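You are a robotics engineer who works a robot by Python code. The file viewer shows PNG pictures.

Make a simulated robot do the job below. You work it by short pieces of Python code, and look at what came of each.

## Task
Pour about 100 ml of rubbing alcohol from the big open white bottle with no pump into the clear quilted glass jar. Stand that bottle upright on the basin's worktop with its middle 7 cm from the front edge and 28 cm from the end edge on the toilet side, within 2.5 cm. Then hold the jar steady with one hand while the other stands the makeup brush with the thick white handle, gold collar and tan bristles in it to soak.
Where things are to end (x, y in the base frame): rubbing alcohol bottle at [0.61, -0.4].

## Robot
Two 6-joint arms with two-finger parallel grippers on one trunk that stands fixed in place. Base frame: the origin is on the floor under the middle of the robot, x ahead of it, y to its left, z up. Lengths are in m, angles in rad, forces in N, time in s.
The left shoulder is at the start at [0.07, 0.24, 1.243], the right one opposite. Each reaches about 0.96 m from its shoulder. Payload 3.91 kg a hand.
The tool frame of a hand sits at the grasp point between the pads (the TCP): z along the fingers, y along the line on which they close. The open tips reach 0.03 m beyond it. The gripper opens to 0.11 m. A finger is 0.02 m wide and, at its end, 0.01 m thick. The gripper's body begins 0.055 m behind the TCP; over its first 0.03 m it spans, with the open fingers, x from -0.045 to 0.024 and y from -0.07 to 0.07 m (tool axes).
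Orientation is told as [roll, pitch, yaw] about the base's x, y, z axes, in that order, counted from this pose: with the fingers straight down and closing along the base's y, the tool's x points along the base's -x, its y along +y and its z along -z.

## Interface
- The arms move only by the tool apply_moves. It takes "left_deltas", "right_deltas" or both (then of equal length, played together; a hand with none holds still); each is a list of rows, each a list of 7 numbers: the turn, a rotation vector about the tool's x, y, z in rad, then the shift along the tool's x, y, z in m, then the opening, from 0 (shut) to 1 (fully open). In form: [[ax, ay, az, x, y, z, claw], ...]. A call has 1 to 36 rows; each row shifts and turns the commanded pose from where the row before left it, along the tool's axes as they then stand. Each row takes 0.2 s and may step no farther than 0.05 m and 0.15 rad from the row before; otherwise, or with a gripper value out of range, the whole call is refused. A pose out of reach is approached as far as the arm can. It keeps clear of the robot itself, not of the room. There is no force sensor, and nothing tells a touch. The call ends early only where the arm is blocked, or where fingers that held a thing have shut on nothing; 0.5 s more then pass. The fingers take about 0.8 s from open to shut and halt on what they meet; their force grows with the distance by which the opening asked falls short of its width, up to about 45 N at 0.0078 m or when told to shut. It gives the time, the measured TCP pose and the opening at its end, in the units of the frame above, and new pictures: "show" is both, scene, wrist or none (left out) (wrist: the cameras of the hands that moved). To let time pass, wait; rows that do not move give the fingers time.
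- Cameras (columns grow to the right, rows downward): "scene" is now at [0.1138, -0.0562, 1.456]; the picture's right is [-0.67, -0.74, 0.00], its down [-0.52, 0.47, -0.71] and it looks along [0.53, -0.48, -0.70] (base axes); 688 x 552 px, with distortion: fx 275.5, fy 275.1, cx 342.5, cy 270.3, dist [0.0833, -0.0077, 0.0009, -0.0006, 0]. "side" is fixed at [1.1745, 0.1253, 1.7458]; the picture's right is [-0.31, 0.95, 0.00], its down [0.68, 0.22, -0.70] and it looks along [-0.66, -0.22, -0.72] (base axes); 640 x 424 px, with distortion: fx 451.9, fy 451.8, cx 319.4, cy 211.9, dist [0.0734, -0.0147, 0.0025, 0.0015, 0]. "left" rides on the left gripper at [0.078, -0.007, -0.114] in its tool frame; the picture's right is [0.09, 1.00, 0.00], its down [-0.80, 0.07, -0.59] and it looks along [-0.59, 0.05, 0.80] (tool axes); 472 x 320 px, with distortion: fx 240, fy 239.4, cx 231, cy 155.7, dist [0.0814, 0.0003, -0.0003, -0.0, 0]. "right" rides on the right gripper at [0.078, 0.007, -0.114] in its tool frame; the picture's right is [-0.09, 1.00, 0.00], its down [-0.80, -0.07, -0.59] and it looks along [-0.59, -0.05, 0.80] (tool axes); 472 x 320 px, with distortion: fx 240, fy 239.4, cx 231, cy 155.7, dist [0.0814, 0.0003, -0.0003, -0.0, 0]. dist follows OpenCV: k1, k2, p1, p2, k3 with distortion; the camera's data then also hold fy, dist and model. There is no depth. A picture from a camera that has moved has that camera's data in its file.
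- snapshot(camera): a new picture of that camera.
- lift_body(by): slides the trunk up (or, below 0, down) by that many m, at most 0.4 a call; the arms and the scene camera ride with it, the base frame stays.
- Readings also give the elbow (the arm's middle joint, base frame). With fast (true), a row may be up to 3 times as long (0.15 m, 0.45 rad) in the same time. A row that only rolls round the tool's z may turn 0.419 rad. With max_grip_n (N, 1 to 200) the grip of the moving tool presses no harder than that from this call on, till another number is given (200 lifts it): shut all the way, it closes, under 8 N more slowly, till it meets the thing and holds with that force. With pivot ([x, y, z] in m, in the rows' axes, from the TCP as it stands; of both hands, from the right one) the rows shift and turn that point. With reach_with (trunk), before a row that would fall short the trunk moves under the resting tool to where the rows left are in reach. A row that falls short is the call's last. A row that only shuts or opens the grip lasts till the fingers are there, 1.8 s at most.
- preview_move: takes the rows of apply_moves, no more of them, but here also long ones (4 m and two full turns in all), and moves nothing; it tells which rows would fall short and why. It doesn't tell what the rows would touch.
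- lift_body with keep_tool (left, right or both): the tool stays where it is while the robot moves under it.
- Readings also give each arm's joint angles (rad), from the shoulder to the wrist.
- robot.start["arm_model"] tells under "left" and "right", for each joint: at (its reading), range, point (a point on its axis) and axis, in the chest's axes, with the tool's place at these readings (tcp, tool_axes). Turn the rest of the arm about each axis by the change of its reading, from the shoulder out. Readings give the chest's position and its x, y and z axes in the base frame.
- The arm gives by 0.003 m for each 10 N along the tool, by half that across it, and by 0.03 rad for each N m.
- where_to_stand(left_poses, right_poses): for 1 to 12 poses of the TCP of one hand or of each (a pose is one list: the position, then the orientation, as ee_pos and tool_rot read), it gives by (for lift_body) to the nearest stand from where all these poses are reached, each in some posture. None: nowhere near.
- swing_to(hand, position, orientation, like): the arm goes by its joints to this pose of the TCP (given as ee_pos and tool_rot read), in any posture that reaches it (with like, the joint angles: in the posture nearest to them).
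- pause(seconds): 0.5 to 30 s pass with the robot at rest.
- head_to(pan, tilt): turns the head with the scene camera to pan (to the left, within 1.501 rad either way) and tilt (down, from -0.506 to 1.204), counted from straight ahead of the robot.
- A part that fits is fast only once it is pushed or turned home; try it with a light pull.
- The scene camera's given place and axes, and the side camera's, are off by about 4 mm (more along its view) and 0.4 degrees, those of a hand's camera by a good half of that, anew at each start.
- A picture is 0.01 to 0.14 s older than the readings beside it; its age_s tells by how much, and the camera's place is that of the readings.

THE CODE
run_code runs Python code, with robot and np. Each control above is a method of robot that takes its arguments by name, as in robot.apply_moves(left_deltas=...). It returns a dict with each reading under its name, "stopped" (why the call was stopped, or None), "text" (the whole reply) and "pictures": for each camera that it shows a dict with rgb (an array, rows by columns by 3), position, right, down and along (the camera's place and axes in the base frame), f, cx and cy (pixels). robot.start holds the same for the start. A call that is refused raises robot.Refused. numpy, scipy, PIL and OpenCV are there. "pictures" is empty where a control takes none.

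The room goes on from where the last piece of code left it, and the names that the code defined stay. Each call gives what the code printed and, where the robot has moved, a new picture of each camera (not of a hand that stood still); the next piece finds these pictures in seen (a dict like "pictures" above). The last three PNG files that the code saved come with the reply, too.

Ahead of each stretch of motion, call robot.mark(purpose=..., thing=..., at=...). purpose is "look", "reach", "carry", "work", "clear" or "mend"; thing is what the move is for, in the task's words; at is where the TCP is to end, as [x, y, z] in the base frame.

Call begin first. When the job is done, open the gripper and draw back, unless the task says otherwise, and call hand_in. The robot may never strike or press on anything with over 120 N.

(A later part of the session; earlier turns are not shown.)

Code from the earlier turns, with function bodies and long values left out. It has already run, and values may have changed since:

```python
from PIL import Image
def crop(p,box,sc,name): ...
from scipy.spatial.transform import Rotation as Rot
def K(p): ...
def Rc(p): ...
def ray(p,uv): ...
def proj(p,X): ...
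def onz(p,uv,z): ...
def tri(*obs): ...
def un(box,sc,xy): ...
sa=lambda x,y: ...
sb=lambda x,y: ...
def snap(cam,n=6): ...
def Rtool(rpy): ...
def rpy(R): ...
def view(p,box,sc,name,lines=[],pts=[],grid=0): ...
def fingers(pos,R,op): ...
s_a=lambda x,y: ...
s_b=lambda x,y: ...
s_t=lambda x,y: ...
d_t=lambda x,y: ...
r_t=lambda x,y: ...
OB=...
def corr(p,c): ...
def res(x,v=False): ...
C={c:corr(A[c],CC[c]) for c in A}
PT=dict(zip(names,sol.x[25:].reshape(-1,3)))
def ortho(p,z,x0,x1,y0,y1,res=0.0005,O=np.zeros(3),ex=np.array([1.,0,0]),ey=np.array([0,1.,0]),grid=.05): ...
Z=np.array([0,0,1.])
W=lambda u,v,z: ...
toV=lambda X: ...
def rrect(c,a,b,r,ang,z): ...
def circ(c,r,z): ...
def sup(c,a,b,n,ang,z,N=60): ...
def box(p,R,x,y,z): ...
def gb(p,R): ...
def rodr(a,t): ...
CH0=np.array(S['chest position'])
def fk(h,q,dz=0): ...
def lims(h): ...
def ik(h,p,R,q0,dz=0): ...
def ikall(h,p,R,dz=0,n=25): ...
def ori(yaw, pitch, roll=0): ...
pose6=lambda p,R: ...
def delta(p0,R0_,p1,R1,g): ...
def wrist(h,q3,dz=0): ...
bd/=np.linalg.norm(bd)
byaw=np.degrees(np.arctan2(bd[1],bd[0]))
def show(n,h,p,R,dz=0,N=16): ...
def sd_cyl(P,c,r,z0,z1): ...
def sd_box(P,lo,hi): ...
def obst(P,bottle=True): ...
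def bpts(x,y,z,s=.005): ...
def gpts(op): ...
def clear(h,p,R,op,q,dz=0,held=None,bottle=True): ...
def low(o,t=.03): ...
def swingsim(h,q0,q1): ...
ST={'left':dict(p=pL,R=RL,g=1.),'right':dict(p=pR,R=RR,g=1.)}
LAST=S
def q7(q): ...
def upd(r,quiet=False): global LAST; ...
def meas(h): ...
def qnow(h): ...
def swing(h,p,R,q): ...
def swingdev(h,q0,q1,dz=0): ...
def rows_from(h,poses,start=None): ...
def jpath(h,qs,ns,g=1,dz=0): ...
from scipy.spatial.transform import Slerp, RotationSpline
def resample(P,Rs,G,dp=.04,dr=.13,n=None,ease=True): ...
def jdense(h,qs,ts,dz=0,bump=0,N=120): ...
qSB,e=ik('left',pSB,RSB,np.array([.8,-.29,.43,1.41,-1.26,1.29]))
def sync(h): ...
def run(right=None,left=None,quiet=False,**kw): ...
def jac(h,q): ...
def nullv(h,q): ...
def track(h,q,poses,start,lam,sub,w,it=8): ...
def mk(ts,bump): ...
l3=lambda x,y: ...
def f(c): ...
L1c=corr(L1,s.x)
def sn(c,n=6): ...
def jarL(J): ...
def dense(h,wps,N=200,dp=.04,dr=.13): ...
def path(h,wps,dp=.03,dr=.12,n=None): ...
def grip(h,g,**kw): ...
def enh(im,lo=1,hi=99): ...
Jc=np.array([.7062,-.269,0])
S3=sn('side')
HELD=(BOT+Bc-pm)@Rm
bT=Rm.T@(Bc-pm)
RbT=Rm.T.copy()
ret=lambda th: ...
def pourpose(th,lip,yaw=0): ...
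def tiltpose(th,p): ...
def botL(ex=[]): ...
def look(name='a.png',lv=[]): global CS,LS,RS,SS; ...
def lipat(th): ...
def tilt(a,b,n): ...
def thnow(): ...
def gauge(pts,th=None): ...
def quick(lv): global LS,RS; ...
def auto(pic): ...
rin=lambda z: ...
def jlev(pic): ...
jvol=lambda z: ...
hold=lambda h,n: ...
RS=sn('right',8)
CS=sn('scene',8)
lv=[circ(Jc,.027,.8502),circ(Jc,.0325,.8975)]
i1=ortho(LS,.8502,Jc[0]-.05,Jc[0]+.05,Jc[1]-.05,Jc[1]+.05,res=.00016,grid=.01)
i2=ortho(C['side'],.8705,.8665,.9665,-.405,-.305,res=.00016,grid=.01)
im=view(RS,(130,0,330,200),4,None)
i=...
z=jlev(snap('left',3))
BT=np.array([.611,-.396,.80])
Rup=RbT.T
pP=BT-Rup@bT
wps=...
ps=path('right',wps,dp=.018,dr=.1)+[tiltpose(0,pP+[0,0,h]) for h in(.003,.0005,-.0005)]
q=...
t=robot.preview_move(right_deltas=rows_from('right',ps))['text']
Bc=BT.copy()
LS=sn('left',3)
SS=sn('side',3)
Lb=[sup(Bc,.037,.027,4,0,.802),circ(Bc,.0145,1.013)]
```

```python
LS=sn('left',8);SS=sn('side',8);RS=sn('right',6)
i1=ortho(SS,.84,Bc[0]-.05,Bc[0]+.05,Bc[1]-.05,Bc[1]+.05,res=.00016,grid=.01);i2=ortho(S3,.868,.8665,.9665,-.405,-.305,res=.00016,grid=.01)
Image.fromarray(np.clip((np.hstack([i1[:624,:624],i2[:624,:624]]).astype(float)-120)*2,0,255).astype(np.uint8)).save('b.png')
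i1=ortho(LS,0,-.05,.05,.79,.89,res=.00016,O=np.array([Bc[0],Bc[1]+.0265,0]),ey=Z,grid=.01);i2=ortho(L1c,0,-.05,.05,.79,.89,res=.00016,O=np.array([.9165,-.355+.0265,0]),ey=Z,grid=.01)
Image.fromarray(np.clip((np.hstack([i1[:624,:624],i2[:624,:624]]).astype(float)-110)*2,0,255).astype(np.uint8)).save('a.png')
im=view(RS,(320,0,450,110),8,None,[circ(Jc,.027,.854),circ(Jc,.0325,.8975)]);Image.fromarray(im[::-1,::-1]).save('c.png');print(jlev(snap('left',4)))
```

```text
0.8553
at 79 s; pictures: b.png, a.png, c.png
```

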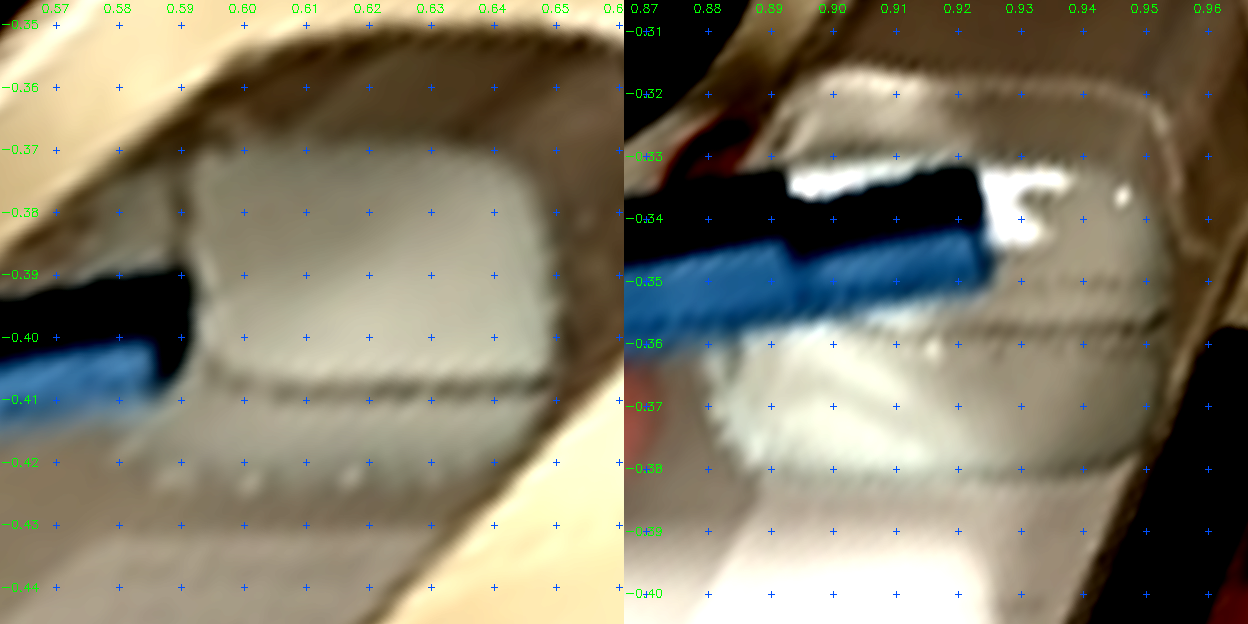

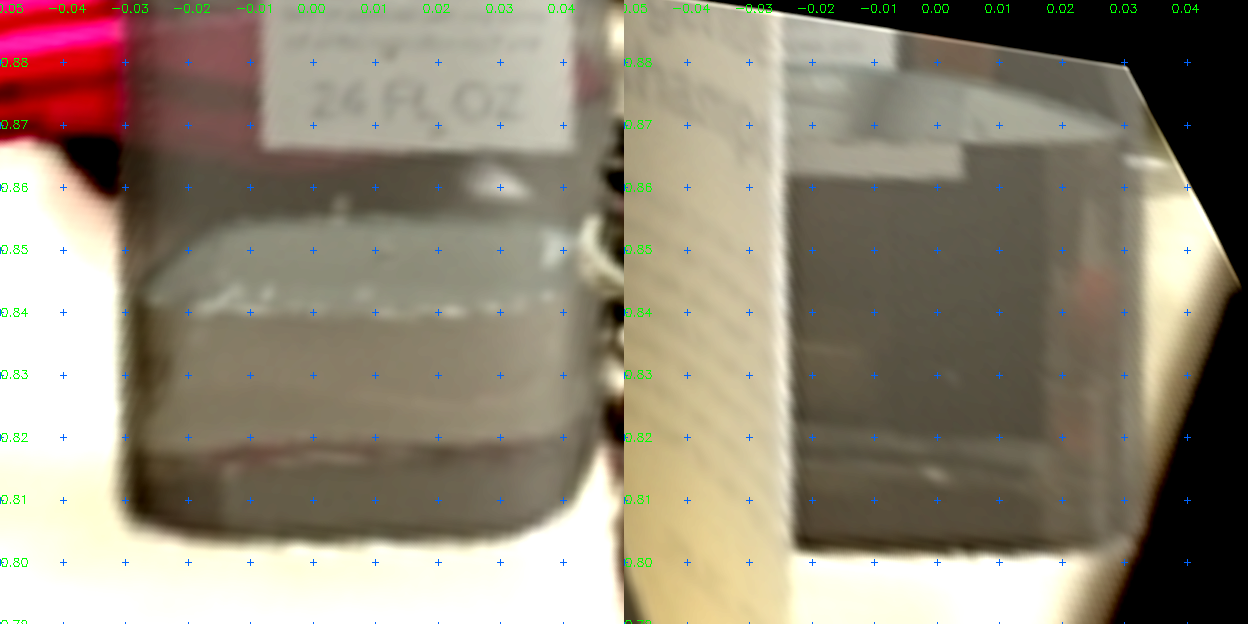

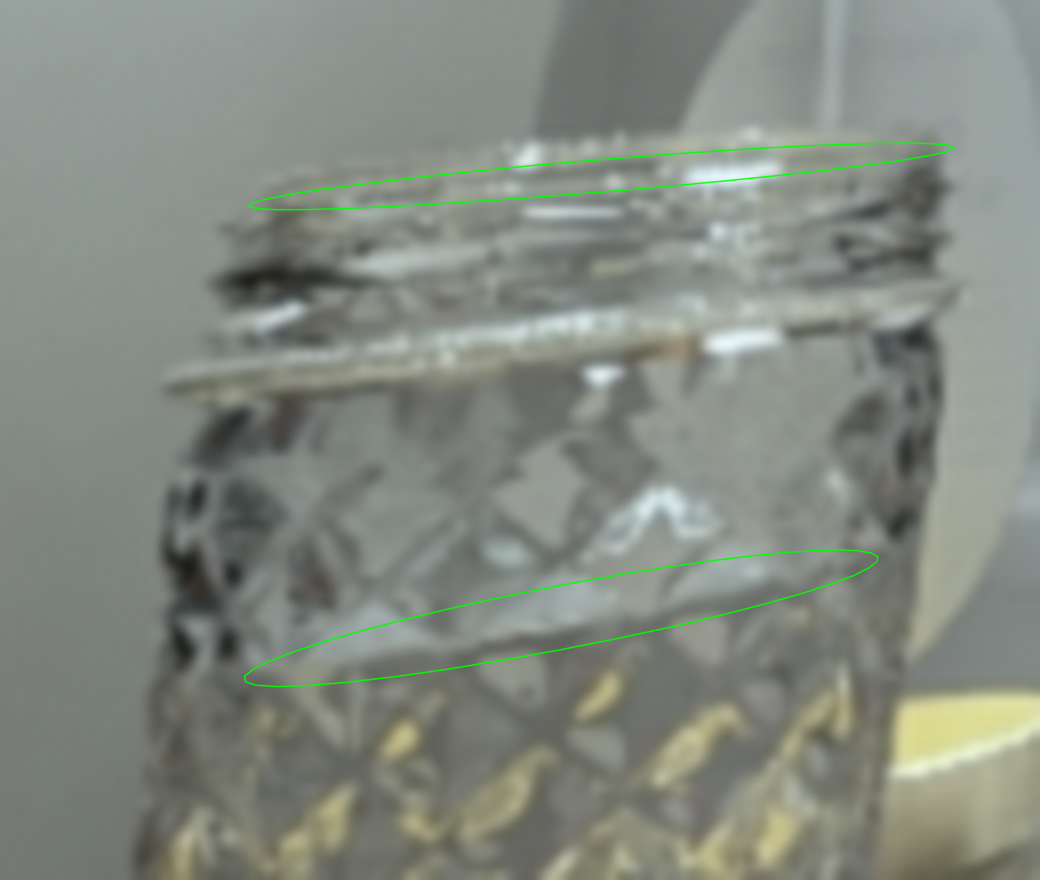

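```python
AL=55;RBr=ori(byaw,AL);gpt=PT['bend']+.036*bd;gpt[2]=.8192;cT=np.array([-.0045,0,.0225]);pBr=gpt-RBr@cT;print(pBr)
pW=np.array([.50,-.40,.905]);RW=ori(0,27,180)
ST['right']['g']=.75;ps=path('right',[(pP+[-.06,0,0],Rup,.75),(pW,RW,.7)],dp=.03);ST['right']['g']=0
q=qnow('right')
for p,R,g_ in ps:q,e=ik('right',p,R,q);print(p.round(3),q.round(2),round(e,4),low(clear('right',p,R,g_*.11,q),.04))
sv=dict(ST['right']);DZ=.1;ST['right'].update(p=pW+[0,0,DZ],R=RW,g=.7)
pPre=pBr+[0,0,.055]-bd*.02
ps2=path('right',[(pPre,RBr,.4)],dp=.03,dr=.13)
for p,R,g_ in ps2:q,e=ik('right',p,R,q,DZ);print(p.round(3),q.round(2),round(e,4),low(clear('right',p,R,g_*.11,q,DZ),.07))
ST['right']=sv
```

```text
[ 0.3114 -0.6304  0.8402]
[ 0.589 -0.396  0.913] [-0.07  0.58  1.98  0.26 -0.66  0.36] 0.0 {'fing-bottle': 0.012, 'body-bottle': 0.02}
[ 0.563 -0.396  0.913] [-0.15  0.63  2.04  0.21 -0.64  0.46] 0.0 {'fing-bottle': 0.012}
[ 0.538 -0.396  0.913] [-0.23  0.69  2.1   0.15 -0.64  0.56] 0.0 {'fing-bottle': 0.019}
[ 0.512 -0.398  0.909] [-0.29  0.76  2.15  0.16 -0.69  0.64] 0.0 {'fing-bottle': 0.036}
[ 0.5   -0.4    0.905] [-0.33  0.8   2.17  0.16 -0.71  0.68] 0.0 {}
[ 0.495 -0.405  1.002] [-0.35  0.85  2.17  0.19 -0.7   0.65] 0.0 {'fing-bottle': 0.058}
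[ 0.485 -0.416  0.997] [-0.4   0.95  2.17  0.23 -0.67  0.6 ] 0.0 {'fing-bottle': 0.065}
[ 0.475 -0.427  0.991] [-0.45  1.05  2.16  0.27 -0.64  0.56] 0.0 {'fore-wall': 0.051, 'upper-wall': 0.051}
[ 0.465 -0.437  0.986] [-0.5   1.15  2.15  0.29 -0.61  0.53] 0.0 {'fore-wall': 0.031, 'upper-wall': 0.031}
[ 0.455 -0.448  0.98 ] [-0.57  1.27  2.15  0.29 -0.58  0.52] 0.0 {'fore-wall': 0.011, 'upper-wall': 0.011}
[ 0.445 -0.459  0.975] [-0.67  1.41  2.14  0.22 -0.54  0.6 ] 0.0 {'fore-wall': -0.005, 'upper-wall': -0.005}
[ 0.435 -0.469  0.969] [-0.78  1.57  2.13  0.1  -0.52  0.75] 0.0034 {'fore-wall': 0.001, 'upper-wall': 0.001}
[ 0.426 -0.48   0.964] [-0.78  1.57  2.12  0.21 -0.54  0.55] 0.0088 {'fore-wall': 0.001, 'upper-wall': 0.001}
[ 0.416 -0.491  0.958] [-0.78  1.57  2.11  0.3  -0.57  0.36] 0.0131 {'fore-wall': 0.001, 'upper-wall': 0.001}
[ 0.406 -0.501  0.953] [-0.78  1.57  2.1   0.38 -0.61  0.18] 0.0164 {'fore-wall': 0.001, 'upper-wall': 0.001}
[ 0.396 -0.512  0.947] [-0.79  1.57  2.09  0.43 -0.66  0.02] 0.0188 {'fore-wall': 0.001, 'upper-wall': 0.001}
[ 0.386 -0.523  0.942] [-0.79  1.57  2.08  0.47 -0.71 -0.12] 0.0203 {'fore-wall': 0.001, 'upper-wall': 0.001}
[ 0.376 -0.533  0.936] [-0.81  1.57  2.08  0.48 -0.75 -0.24] 0.021 {'fore-wall': 0.001, 'upper-wall': 0.001}
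[ 0.366 -0.544  0.931] [-0.82  1.57  2.07  0.48 -0.8  -0.35] 0.0212 {'fore-wall': 0.001, 'upper-wall': 0.001}
[ 0.356 -0.554  0.925] [-0.84  1.57  2.07  0.47 -0.84 -0.44] 0.0208 {'fore-wall': 0.0, 'upper-wall': 0.0}
[ 0.346 -0.565  0.92 ] [-0.87  1.57  2.06  0.44 -0.88 -0.53] 0.0198 {'fore-wall': 0.0, 'upper-wall': 0.0, 'fing-towel': 0.068}
[ 0.336 -0.576  0.914] [-0.9   1.57  2.05  0.4  -0.92 -0.61] 0.0185 {'fore-wall': -0.0, 'upper-wall': -0.0, 'fing-towel': 0.064}
[ 0.326 -0.586  0.909] [-0.93  1.57  2.05  0.36 -0.95 -0.68] 0.0167 {'fore-wall': -0.0, 'upper-wall': -0.0, 'fing-towel': 0.06}
[ 0.316 -0.597  0.903] [-0.96  1.57  2.04  0.31 -0.98 -0.75] 0.0145 {'fore-wall': -0.001, 'upper-wall': -0.001, 'fing-towel': 0.057, 'fing-top': 0.069}
[ 0.306 -0.608  0.898] [-1.    1.57  2.03  0.25 -1.01 -0.81] 0.0119 {'fore-wall': -0.001, 'upper-wall': -0.001, 'fing-towel': 0.055, 'fing-top': 0.067}
[ 0.301 -0.613  0.895] [-1.02  1.57  2.02  0.22 -1.03 -0.84] 0.0105 {'fore-wall': -0.001, 'upper-wall': -0.001, 'fing-towel': 0.054, 'fing-top': 0.066}
at 79 s; pictures: none, as the robot has not moved
```

```python
AL=50;RBr=ori(byaw,AL);cT=np.array([-.0052,0,.022]);pBr=gpt-RBr@cT;print(pBr,(pBr+RBr@[-.01,0,.0275]))
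def wpath(h,wps,dp=.03,dr=.13,n=None):
    sv=ST[h]['p'];ST[h]['p']=sv-.19*ST[h]['R'][:,2]
    P,Rs,G=dense(h,[(np.array(p)-.19*R[:,2],R,g) for p,R,g in wps],dp=dp,dr=dr);ST[h]['p']=sv
    return resample(P+.19*Rs[:,:,2],Rs,G,dp,dr,n)
pW=np.array([.515,-.398,.915]);RW=ori(0,24,180)
sv=dict(ST['right']);DZ=.19;ST['right'].update(p=pW,R=RW,g=.7)
pPre=pBr-.06*RBr[:,2]
ps2=wpath('right',[(pPre,RBr,.36)]);q=qnow('right')
for p,R,g_ in ps2+[(pBr,RBr,.35)]:q,e=ik('right',p,R,q,DZ);print(p.round(3),q.round(2),round(e,4),low(clear('right',p,R,g_*.11,q,DZ),.07))
ST['right']=sv
```

```text
[ 0.3109 -0.6296  0.8394] [ 0.3159 -0.6382  0.8119]
[ 0.51  -0.398  0.911] [-0.28  0.43  1.7   0.29 -0.29  0.09] 0.0 {'fing-bottle': 0.038}
[ 0.5   -0.399  0.904] [-0.3   0.45  1.71  0.37 -0.33 -0.08] 0.0 {'fing-bottle': 0.044}
[ 0.489 -0.401  0.897] [-0.31  0.47  1.72  0.42 -0.38 -0.22] 0.0 {'fing-bottle': 0.052, 'fing-top': 0.07}
[ 0.477 -0.404  0.889] [-0.33  0.49  1.73  0.44 -0.43 -0.33] 0.0 {'fing-bottle': 0.061, 'fing-top': 0.063}
[ 0.464 -0.409  0.882] [-0.34  0.51  1.74  0.45 -0.48 -0.44] 0.0 {'fing-top': 0.058}
[ 0.452 -0.415  0.876] [-0.36  0.52  1.75  0.45 -0.53 -0.53] 0.0 {'fing-top': 0.055}
[ 0.439 -0.422  0.87 ] [-0.38  0.54  1.76  0.45 -0.58 -0.61] 0.0 {'fing-top': 0.053}
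[ 0.426 -0.43   0.864] [-0.4   0.56  1.77  0.43 -0.62 -0.69] 0.0 {'fing-top': 0.051}
[ 0.412 -0.44   0.86 ] [-0.42  0.59  1.77  0.41 -0.67 -0.77] 0.0 {'fing-top': 0.049}
[ 0.399 -0.451  0.856] [-0.43  0.61  1.78  0.38 -0.71 -0.84] 0.0 {'fing-top': 0.046}
[ 0.386 -0.462  0.854] [-0.45  0.63  1.79  0.35 -0.75 -0.91] 0.0 {'fing-top': 0.043}
[ 0.373 -0.475  0.852] [-0.47  0.65  1.8   0.32 -0.79 -0.97] 0.0 {'fing-top': 0.041}
[ 0.361 -0.488  0.852] [-0.49  0.67  1.8   0.28 -0.83 -1.04] 0.0 {'fing-top': 0.04, 'fing-towel': 0.055}
[ 0.349 -0.502  0.852] [-0.51  0.69  1.81  0.24 -0.86 -1.1 ] 0.0 {'fing-top': 0.039, 'fing-towel': 0.04}
[ 0.338 -0.516  0.854] [-0.53  0.72  1.81  0.2  -0.89 -1.16] 0.0 {'fing-towel': 0.032, 'fing-top': 0.037}
[ 0.328 -0.531  0.858] [-0.55  0.74  1.82  0.16 -0.92 -1.22] 0.0 {'fing-towel': 0.029, 'fing-top': 0.037}
[ 0.318 -0.546  0.862] [-0.57  0.76  1.82  0.11 -0.95 -1.28] 0.0 {'fing-towel': 0.029, 'fing-top': 0.039}
[ 0.309 -0.56   0.867] [-0.6   0.79  1.83  0.06 -0.98 -1.33] 0.0 {'fing-towel': 0.031, 'fing-top': 0.042}
[ 0.302 -0.575  0.874] [-0.62  0.81  1.83  0.01 -1.   -1.39] 0.0 {'fing-towel': 0.035, 'fing-top': 0.045}
[ 0.295 -0.589  0.881] [-0.64  0.84  1.84 -0.04 -1.02 -1.44] 0.0 {'fing-towel': 0.041, 'fing-top': 0.052}
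[ 0.292 -0.596  0.885] [-0.66  0.85  1.84 -0.07 -1.03 -1.47] 0.0 {'fing-towel': 0.045, 'fing-top': 0.057}
[ 0.311 -0.63   0.839] [-0.53  0.76  1.62 -0.07 -0.9  -1.59] 0.0 {'fing-towel': -0.001, 'fing-top': 0.011, 'body-towel': 0.055, 'body-top': 0.064}
at 79 s; pictures: none, as the robot has not moved
```

```python
pW=np.array([.515,-.398,.908]);RW=ori(0,30,180)
robot.mark(purpose='clear',thing='rubbing alcohol bottle',at=pW.tolist())
grip('right',.75,quiet=True)
run(right=path('right',[(pW,RW,.72)],dp=.028),quiet=True)
robot.mark(purpose='reach',thing='makeup brush with the thick white handle',at=pBr.tolist())
r=robot.lift_body(by=.19,keep_tool='right');upd(r)
assert not r['stopped']
sync('left');sync('right');DZ=LAST['chest position'][2]-CH0[2]
Rmid=Slerp([0,1],Rot.from_matrix([ST['right']['R'],RBr]))(.5).as_matrix();wm=((ST['right']['p']-.19*ST['right']['R'][:,2])+(pPre-.19*RBr[:,2]))/2+[0,0,.035]
ps=wpath('right',[(wm+.19*Rmid[:,2],Rmid,.5),(pPre,RBr,.36)]);q=qnow('right')
for p,R,g_ in ps:
    q,e=ik('right',p,R,q,DZ);c=min(clear('right',p,R,g_*.11,q,DZ).values());assert e<.001 and c>.03 and q[1]<1.1,(p,q,c)
t=robot.preview_move(right_deltas=rows_from('right',ps))['text'];print(len(ps),t);assert t.startswith('every')
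run(right=ps);
```

```text
right err mm [0.5 0.1 0.1] deg [-0.1   0.23  0.13] open 0.0822
right err mm [1.7 0.6 0.9] deg [ 0.17 -0.05  0.13] open 0.0791
t: 85.0
left_ee_pos: [0.705, -0.1397, 1.0544]
left_tool_rot: [0.068, 1.521, 1.673]
left_opening: 0.0939
left_joint angles: [0.757, -0.264, 0.0, 0.586, 1.379, -1.309, 1.374]
left_elbow: [0.3582, 0.1326, 1.1584]
right_ee_pos: [0.5154, -0.3977, 0.9078]
right_tool_rot: [0.004, -1.048, -0.001]
right_opening: 0.0791
right_joint angles: [-0.258, 0.429, 0.0, 1.717, 0.288, -0.4, 0.148]
right_elbow: [-0.0071, -0.41, 1.0671]
trunk travel left (down, up): [-0.928, 0.012]
chest position: [0.0042, -0.0031, 1.4325]
chest axes: [[1.0, 0.0, -0.0025], [0.0, 1.0, 0.0013], [0.0025, -0.0013, 1.0]]
head pan, tilt: [-0.738, 0.778]
21 every row is in reach
t: 89.7
left_ee_pos: [0.7055, -0.1393, 1.056]
left_tool_rot: [0.07, 1.52, 1.677]
left_opening: 0.0939
left_joint angles: [0.759, -0.262, 0.0, 0.588, 1.381, -1.311, 1.375]
left_elbow: [0.3591, 0.1323, 1.158]
right_ee_pos: [0.2929, -0.5961, 0.8878]
right_tool_rot: [0.006, 0.694, 2.096]
right_opening: 0.04
right_joint angles: [-0.663, 0.855, 0.0, 1.857, -0.07, -1.049, -1.461]
right_elbow: [-0.0778, -0.55, 1.2094]
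right joints allow a turn about the tool's z of: [4.363, -1.396]
trunk travel left (down, up): [-0.928, 0.012]
chest position: [0.0031, -0.0021, 1.4323]
chest axes: [[1.0, 0.0, -0.0021], [0.0, 1.0, 0.0018], [0.0021, -0.0018, 1.0]]
head pan, tilt: [-0.738, 0.778]
right err mm [1.3 0.1 2.4] deg [ 0.07  0.35 -0.14] open 0.04
at 90 s; pictures: scene, right, left, side
```

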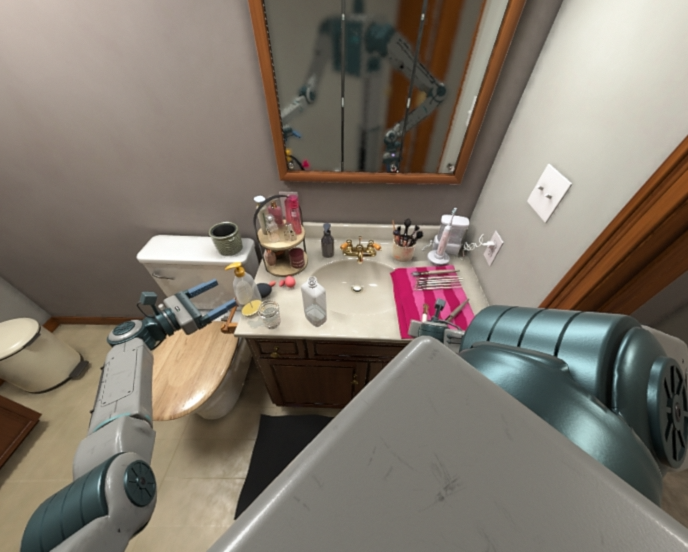

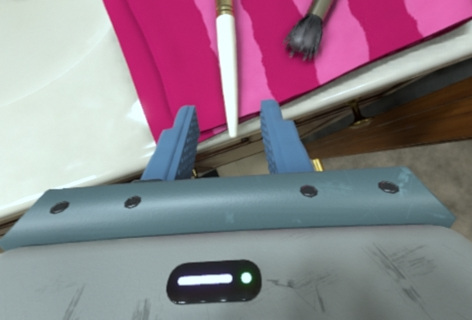

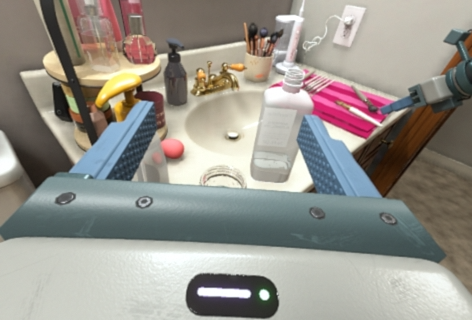

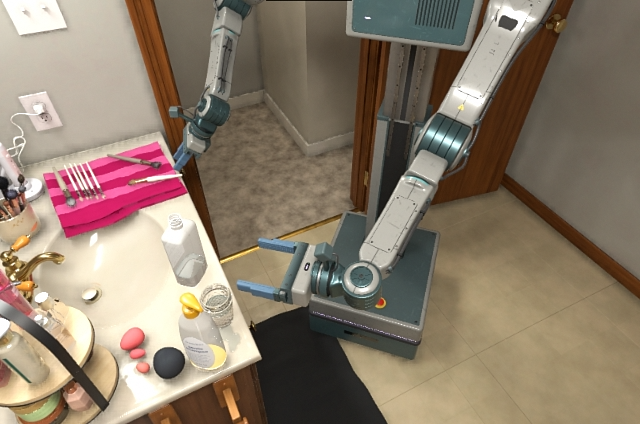

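```python
RS=sn('right');SS=sn('side');FR=fingers(*meas('right'),.04)
view(RS,(140,0,320,170),7,'a.png',FR+[[PT['bend'],PT['bcol']]],pts=[gpt,PT['tc1'],PT['tc2']])
view(SS,(120,135,210,205),12,'b.png',FR+[[PT['bend'],PT['bcol']]],pts=[gpt,PT['tc1'],PT['tc2']]);
for n,uv in[('bend',(233,137.5)),('bcol',(225,15))]:print(n,tri((RS,uv),*[(C[c],u) for c,u in OB[n] if c=='side']),tri((RS,uv),*[(C[c],u) for c,u in OB[n]]),PT[n])
```

```text
bend (array([ 0.2963, -0.6057,  0.8183]), [0.0008, 0.0008]) (array([ 0.2969, -0.6062,  0.8186]), [0.0016, 0.0009, 0.0001, 0.0024]) [ 0.298  -0.6072  0.8186]
bcol (array([ 0.3476, -0.6954,  0.8183]), [0.0008, 0.0008]) (array([ 0.3489, -0.6946,  0.8202]), [0.0018, 0.0016, 0.0015, 0.0005]) [ 0.3493 -0.694   0.8208]
at 90 s; pictures: a.png, b.png
```

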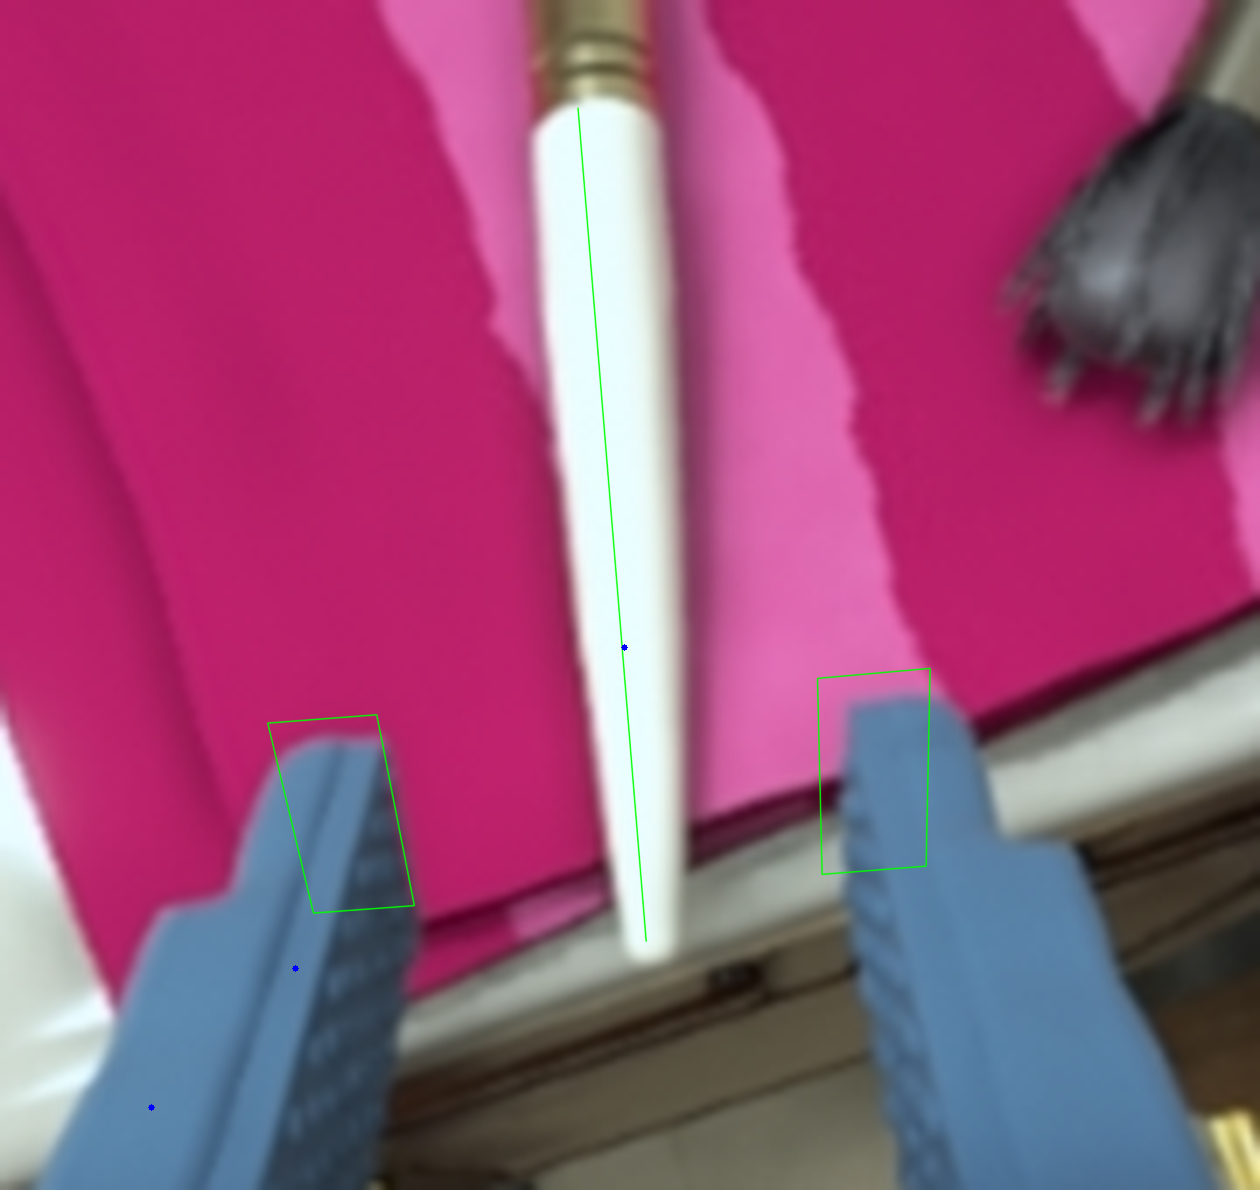

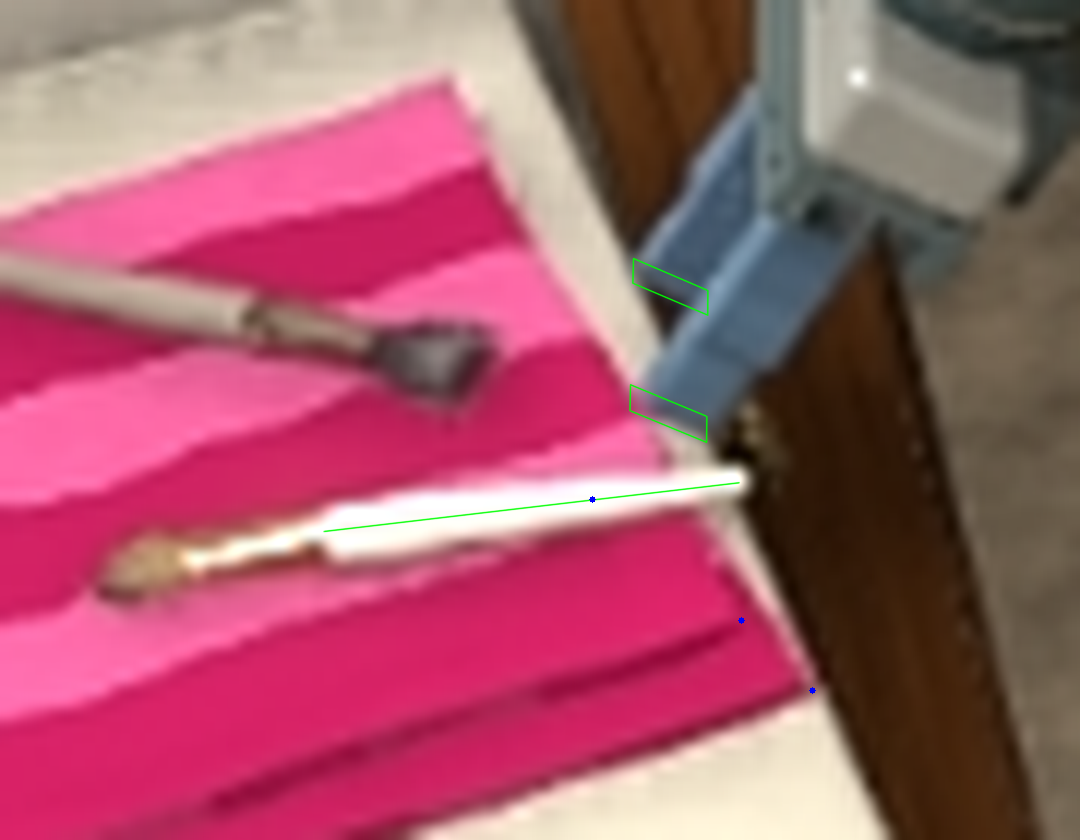

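```python
ST['right']['p']=ST['right']['p']+[.0008,0,.0016]
pBr=np.array([.3107,-.6305,.8388])
robot.mark(purpose='reach',thing='makeup brush with the thick white handle',at=pBr.tolist())
run(right=path('right',[(pBr,RBr,.28)],dp=.014),quiet=True)
dzr=meas('right')[0][2]-pBr[2];print(dzr)
assert abs(dzr)<.0022
grip('right',0,max_grip_n=18)
RS=sn('right',3);SS=sn('side',3)
view(RS,(140,0,320,190),6,'a.png');view(SS,(120,135,210,205),12,'b.png');
```

```text
right err mm [-1.1  0.7  0.5] deg [-0.1   0.19 -0.22] open 0.0301
0.000500000000000056
t: 93.6
left_ee_pos: [0.7056, -0.1394, 1.0559]
left_tool_rot: [0.075, 1.519, 1.678]
left_opening: 0.0939
left_joint angles: [0.759, -0.264, 0.0, 0.588, 1.381, -1.309, 1.375]
left_elbow: [0.3591, 0.1323, 1.158]
right_ee_pos: [0.3095, -0.6296, 0.8394]
right_tool_rot: [0.008, 0.697, 2.099]
right_opening: 0.011
right_joint angles: [-0.536, 0.766, 0.0, 1.634, -0.073, -0.909, -1.581]
right_elbow: [-0.0636, -0.5241, 1.1695]
right joints allow a turn about the tool's z of: [4.538, -1.396]
trunk travel left (down, up): [-0.928, 0.012]
chest position: [0.0033, -0.0022, 1.4323]
chest axes: [[1.0, 0.0, -0.0022], [0.0, 1.0, 0.0019], [0.0022, -0.0019, 1.0]]
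head pan, tilt: [-0.738, 0.778]
right err mm [-1.2  0.9  0.6] deg [-0.12  0.34 -0.04] open 0.011
at 94 s; pictures: scene, right, side, a.png, b.png
```

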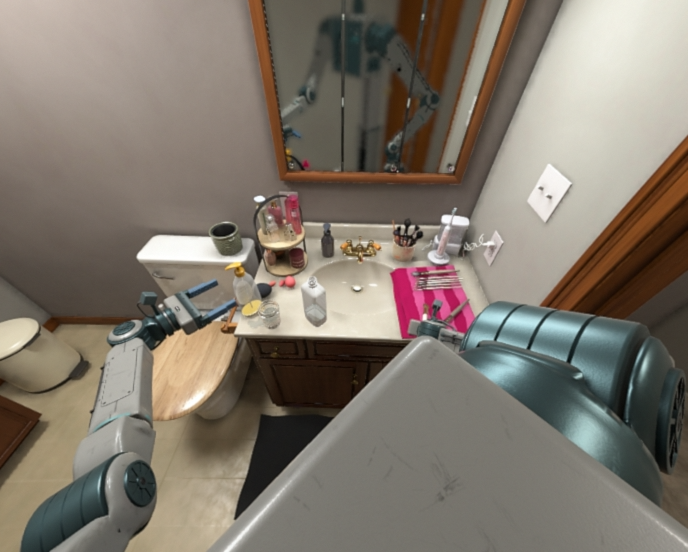

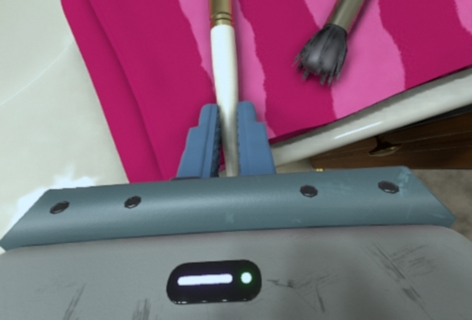

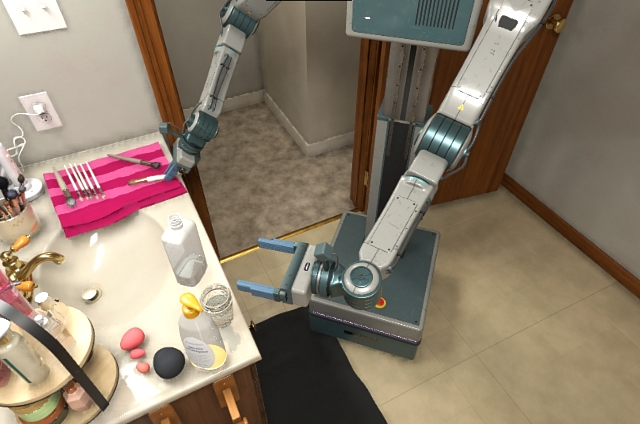

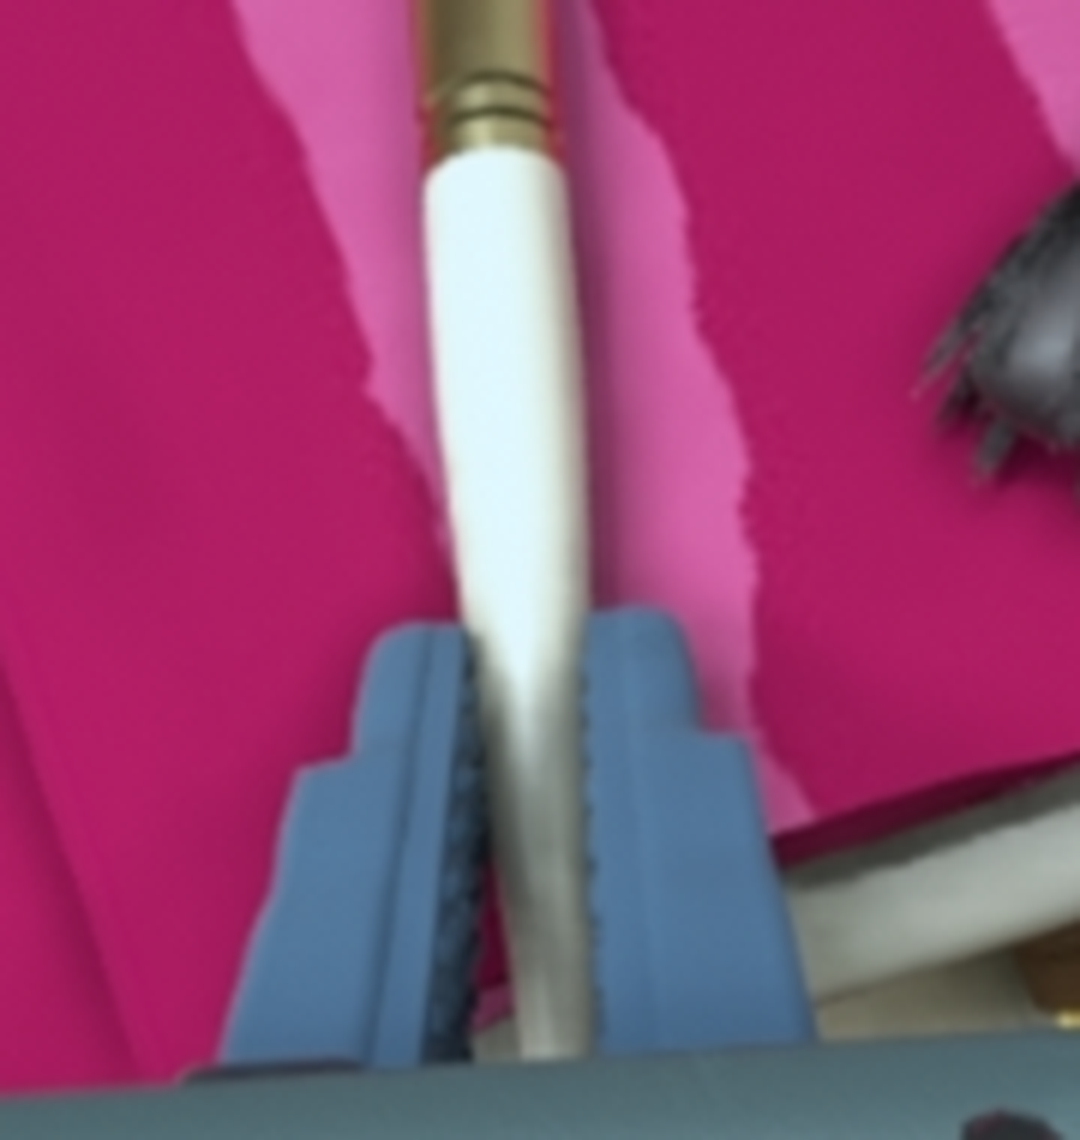

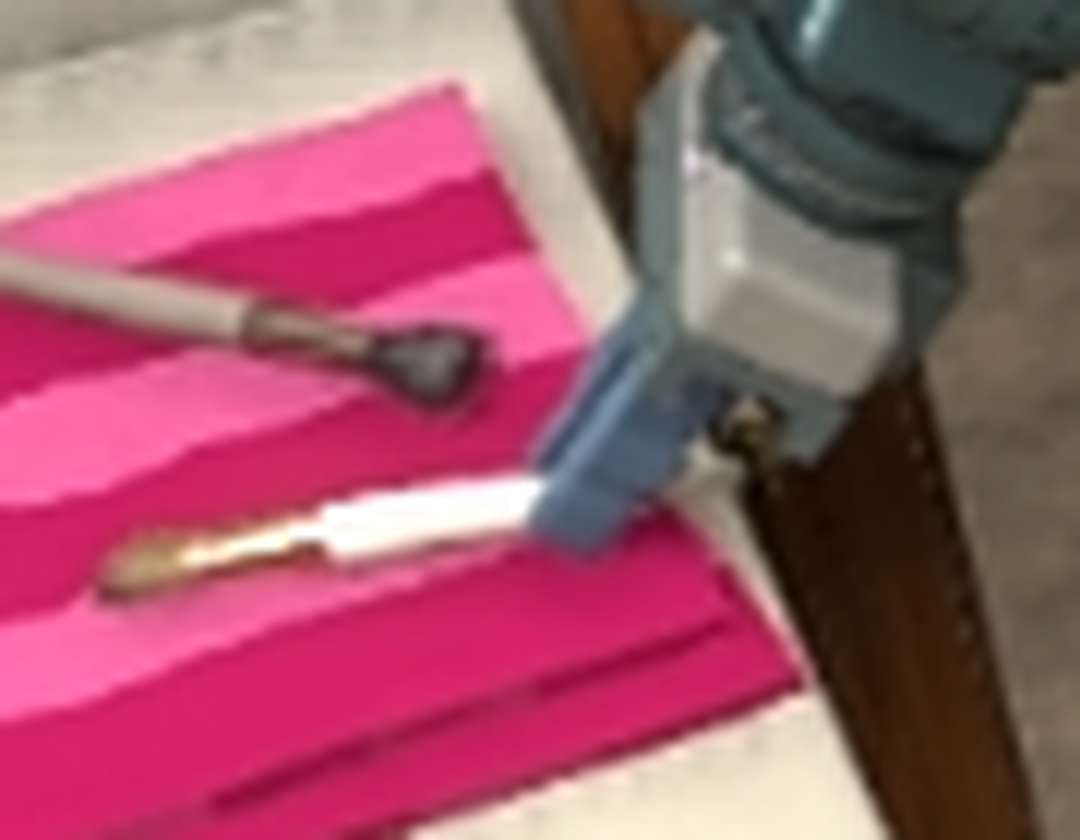

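```python
pm,Rm=meas('right');bE=Rm.T@(np.array([.2965,-.606,.8185])-pm);bTip=Rm.T@(np.array([.3757,-.7435,.817])-pm);print(bE,bTip,np.linalg.norm(bE-bTip))
HB=np.linspace(bE,bTip,25)
RI=ori(0,40,180);pI=np.array([Jc[0],Jc[1],.93])-RI@bTip;print(pI)
sl=Slerp([0,1],Rot.from_matrix([RBr,RI]))
wps=[(pBr+[0,.002,.035],RBr,0),(pBr+[.02,.05,.10],sl(.08).as_matrix(),0),([.43,-.41,1.03],sl(.5).as_matrix(),0),([.56,-.28,1.07],sl(.88).as_matrix(),0),(pI,RI,0)]
ps=path('right',wps,dp=.03,dr=.13);q=qnow('right');ok=True
for i,(p,R,g_) in enumerate(ps):
    q,e=ik('right',p,R,q,DZ);c=clear('right',p,R,.011,q,DZ,held=HB);print(p.round(3),q.round(2),round(e,4),low(c,.06));ok&=e<.001 and(i<3 or min(c.values())>.028) and q[1]<1.1
t=robot.preview_move(right_deltas=rows_from('right',ps))['text'];print(len(ps),t);assert ok and t.startswith('every')
robot.mark(purpose='carry',thing='makeup brush with the thick white handle',at=pI.tolist())
run(right=ps);
```

```text
[-0.0341 -0.0007 -0.0013] [ 0.0866 -0.0006  0.1017] 0.1586856641288053
[ 0.684  -0.2684  1.0618]
[ 0.311 -0.63   0.853] [-0.55  0.8   1.66 -0.05 -0.92 -1.56] 0.0 {'fing-towel': 0.013, 'held-towel': 0.019, 'fing-top': 0.025, 'held-top': 0.031}
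[ 0.311 -0.627  0.882] [-0.6   0.88  1.75  0.   -0.98 -1.49] 0.0 {'fing-towel': 0.041, 'held-towel': 0.046, 'fing-top': 0.053, 'held-top': 0.058}
[ 0.316 -0.613  0.906] [-0.63  0.95  1.83  0.07 -1.03 -1.4 ] 0.0 {}
[ 0.325 -0.594  0.927] [-0.63  0.98  1.91  0.11 -1.1  -1.34] 0.0 {}
[ 0.334 -0.574  0.944] [-0.61  1.    1.97  0.17 -1.15 -1.27] 0.0 {}
[ 0.343 -0.555  0.959] [-0.59  1.02  2.02  0.23 -1.19 -1.17] 0.0 {}
[ 0.354 -0.534  0.972] [-0.55  1.02  2.06  0.29 -1.23 -1.08] 0.0 {}
[ 0.365 -0.512  0.985] [-0.51  0.99  2.1   0.34 -1.27 -1.  ] 0.0 {}
[ 0.378 -0.49   0.996] [-0.45  0.95  2.13  0.37 -1.31 -0.93] 0.0 {}
[ 0.391 -0.468  1.006] [-0.39  0.9   2.16  0.39 -1.36 -0.87] 0.0 {}
[ 0.404 -0.447  1.016] [-0.33  0.84  2.17  0.4  -1.4  -0.8 ] 0.0 {}
[ 0.418 -0.426  1.024] [-0.27  0.77  2.19  0.4  -1.43 -0.74] 0.0 {}
[ 0.433 -0.406  1.031] [-0.22  0.7   2.19  0.4  -1.46 -0.67] 0.0 {}
[ 0.448 -0.385  1.039] [-0.17  0.62  2.2   0.38 -1.48 -0.61] 0.0 {}
[ 0.463 -0.363  1.046] [-0.12  0.53  2.2   0.34 -1.5  -0.55] 0.0 {}
[ 0.48  -0.342  1.054] [-0.08  0.44  2.2   0.3  -1.51 -0.49] 0.0 {}
[ 0.497 -0.321  1.06 ] [-0.04  0.35  2.18  0.25 -1.51 -0.43] 0.0 {}
[ 0.515 -0.303  1.065] [-0.    0.27  2.16  0.21 -1.49 -0.36] 0.0 {}
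[ 0.535 -0.289  1.068] [ 0.03  0.21  2.13  0.17 -1.45 -0.29] 0.0 {}
[ 0.556 -0.281  1.07 ] [ 0.06  0.17  2.09  0.14 -1.39 -0.2 ] 0.0 {}
[ 0.584 -0.276  1.07 ] [ 0.11  0.14  2.02  0.12 -1.34 -0.15] 0.0 {}
[ 0.612 -0.272  1.069] [ 0.16  0.11  1.94  0.1  -1.29 -0.1 ] 0.0 {}
[ 0.641 -0.27   1.067] [ 0.21  0.09  1.86  0.09 -1.23 -0.06] 0.0 {'held-jar': 0.045}
[ 0.67  -0.269  1.064] [ 0.26  0.08  1.77  0.07 -1.17 -0.01] 0.0 {'held-jar': 0.041}
[ 0.684 -0.268  1.062] [ 0.29  0.08  1.73  0.07 -1.14  0.01] 0.0 {'held-jar': 0.039}
25 every row is in reach
t: 99.0
left_ee_pos: [0.706, -0.1387, 1.055]
left_tool_rot: [0.086, 1.52, 1.689]
left_opening: 0.0939
left_joint angles: [0.754, -0.265, 0.0, 0.599, 1.375, -1.309, 1.381]
left_elbow: [0.3544, 0.1342, 1.1601]
right_ee_pos: [0.6844, -0.2677, 1.0611]
right_tool_rot: [-0.004, -0.872, 0.002]
right_opening: 0.0109
right_joint angles: [0.278, 0.072, 0.0, 1.749, 0.061, -1.15, 0.014]
right_elbow: [0.2011, -0.2702, 1.047]
right joints allow a turn about the tool's z of: [2.967, -2.967]
trunk travel left (down, up): [-0.928, 0.012]
chest position: [0.0068, -0.0005, 1.4327]
chest axes: [[1.0, -0.0001, -0.0038], [0.0001, 1.0, 0.0007], [0.0038, -0.0007, 1.0]]
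head pan, tilt: [-0.738, 0.778]
right err mm [ 0.4  0.7 -0.7] deg [-0.15  0.04 -0.06] open 0.0109
at 99 s; pictures: scene, right, side
```

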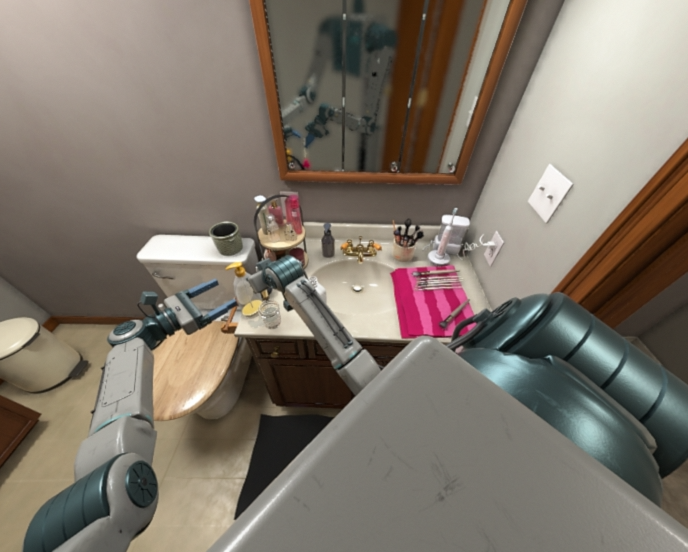

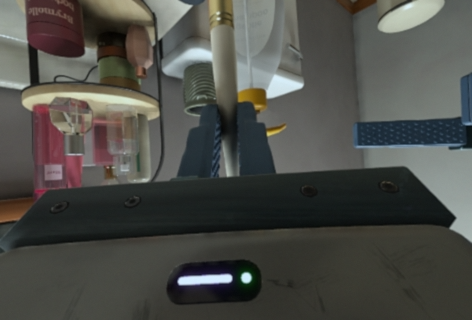

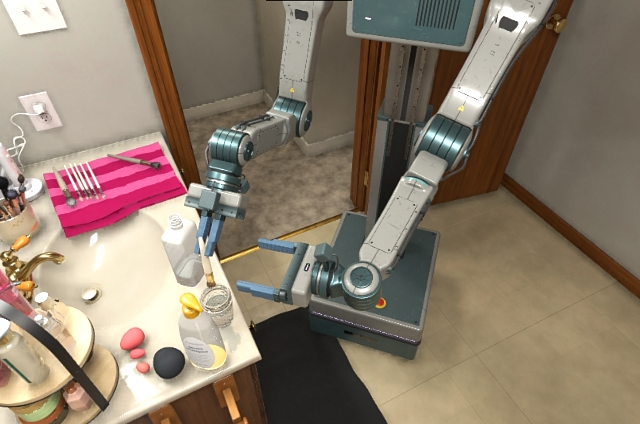

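```python
print(fk('left',qnow('left'),DZ)[0]-meas('left')[0])
off=np.array([-.002,0,.001])
for z,y,yaw,res_ in[(.92,-.21,-90,'ok'),(.92,-.23,-90,'ok'),(.92,-.24,-90,'ok'),(.92,-.25,-90,'ok'),(.94,-.21,-90,'ok'),(.94,-.23,-90,'body'),(.87,-.21,-82,'body'),(.85,-.21,-82,'ok'),(.85,-.23,-82,'ok'),(.905,-.245,-90,'ok'),(.905,-.25,-90,'short'),(.89,-.23,-90,'str')]:
    q,e=ik('left',np.array([.705,y,z])+off,ori(yaw,2),qSB);print(z,y,yaw,res_,q[:3].round(3),round(e,4))
for yaw in(-90,-94):
 for dz in(-.06,-.07,-.08,-.09,-.1):
    print(yaw,dz,[(lambda a:(a[0][:3].round(2).tolist(),round(a[1],4)))(ik('left',np.array([.706,y,.858])+off,ori(yaw,2),qSB,dz)) for y in(-.21,-.23,-.247)])
q,e=ik('left',np.array([.706,-.247,.858]),ori(-94,2),qSB,-.09);print(low(clear('left',np.array([.706,-.247,.858]),ori(-94,2),.085,q,-.09),.04))
for p,R in[(pI,RI),([.66,-.269,.93],ori(0,25,180))]:
    q,e=ik('right',np.array(p),R,qnow('right'),-.09);print(q.round(2),e,fk('right',q,-.09)[2][2],low(clear('right',np.array(p),R,.011,q,-.09),.06))
```

```text
[-0.0046  0.0008  0.0046]
0.92 -0.21 -90 ok [ 0.846 -0.364  0.527] 0.0
0.92 -0.23 -90 ok [ 0.894 -0.385  0.427] 0.0
0.92 -0.24 -90 ok [ 1.091 -0.388  0.035] 0.0043
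0.92 -0.25 -90 ok [ 1.091 -0.401  0.035] 0.0015
0.94 -0.21 -90 ok [ 0.826 -0.372  0.619] 0.0
0.94 -0.23 -90 body [ 0.863 -0.394  0.539] 0.0
0.87 -0.21 -82 body [ 0.775 -0.365  0.509] 0.0
0.85 -0.21 -82 ok [ 0.831 -0.354  0.35 ] 0.0
0.85 -0.23 -82 ok [ 0.953 -0.374  0.104] 0.001
0.905 -0.245 -90 ok [ 1.037 -0.393  0.104] 0.0015
0.905 -0.25 -90 short [ 1.037 -0.399  0.104] 0.0029
0.89 -0.23 -90 str [ 1.019 -0.371  0.104] 0.0022
-90 -0.06 [([0.85, -0.36, 0.51], np.float64(0.0)), ([0.91, -0.38, 0.4], np.float64(0.0)), ([1.09, -0.4, 0.03], np.float64(0.0011))]
-90 -0.07 [([0.84, -0.37, 0.56], np.float64(0.0)), ([0.89, -0.39, 0.46], np.float64(0.0)), ([1.1, -0.4, 0.03], np.float64(0.0042))]
-90 -0.08 [([0.83, -0.37, 0.6], np.float64(0.0)), ([0.87, -0.39, 0.52], np.float64(0.0)), ([1.11, -0.4, 0.03], np.float64(0.0071))]
-90 -0.09 [([0.83, -0.37, 0.64], np.float64(0.0)), ([0.86, -0.4, 0.57], np.float64(0.0)), ([0.95, -0.4, 0.39], np.float64(0.0069))]
-90 -0.1 [([0.82, -0.38, 0.68], np.float64(0.0)), ([0.85, -0.4, 0.61], np.float64(0.0)), ([0.95, -0.4, 0.42], np.float64(0.0094))]
-94 -0.06 [([0.96, -0.35, 0.31], np.float64(0.0)), ([1.06, -0.37, 0.1], np.float64(0.0022)), ([1.06, -0.39, 0.1], np.float64(0.0069))]
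-94 -0.07 [([0.93, -0.35, 0.4], np.float64(0.0)), ([1.11, -0.37, 0.03], np.float64(0.0005)), ([1.07, -0.39, 0.1], np.float64(0.0039))]
-94 -0.08 [([0.91, -0.36, 0.46], np.float64(0.0)), ([0.97, -0.38, 0.33], np.float64(0.0)), ([1.09, -0.4, 0.1], np.float64(0.001))]
-94 -0.09 [([0.9, -0.36, 0.51], np.float64(0.0)), ([0.95, -0.38, 0.41], np.float64(0.0)), ([1.14, -0.4, 0.03], np.float64(0.0015))]
-94 -0.1 [([0.89, -0.37, 0.56], np.float64(0.0)), ([0.93, -0.39, 0.47], np.float64(0.0)), ([1.15, -0.4, 0.03], np.float64(0.0043))]
{'fing-jar': 0.006, 'fing-pump': 0.011, 'body-top': 0.015, 'body-pump': 0.02}
[ 0.75  0.09  1.94  0.1  -1.82  0.04] 5.001437277117227e-08 [ 0.3633 -0.279   0.8687] {}
[ 0.32  0.11  2.03  0.08 -1.21  0.05] 1.1449124762904505e-08 [ 0.2171 -0.2843  0.7723] {'fing-jar': 0.018, 'body-bottle': 0.037}
at 99 s; pictures: none, as the robot has not moved
```

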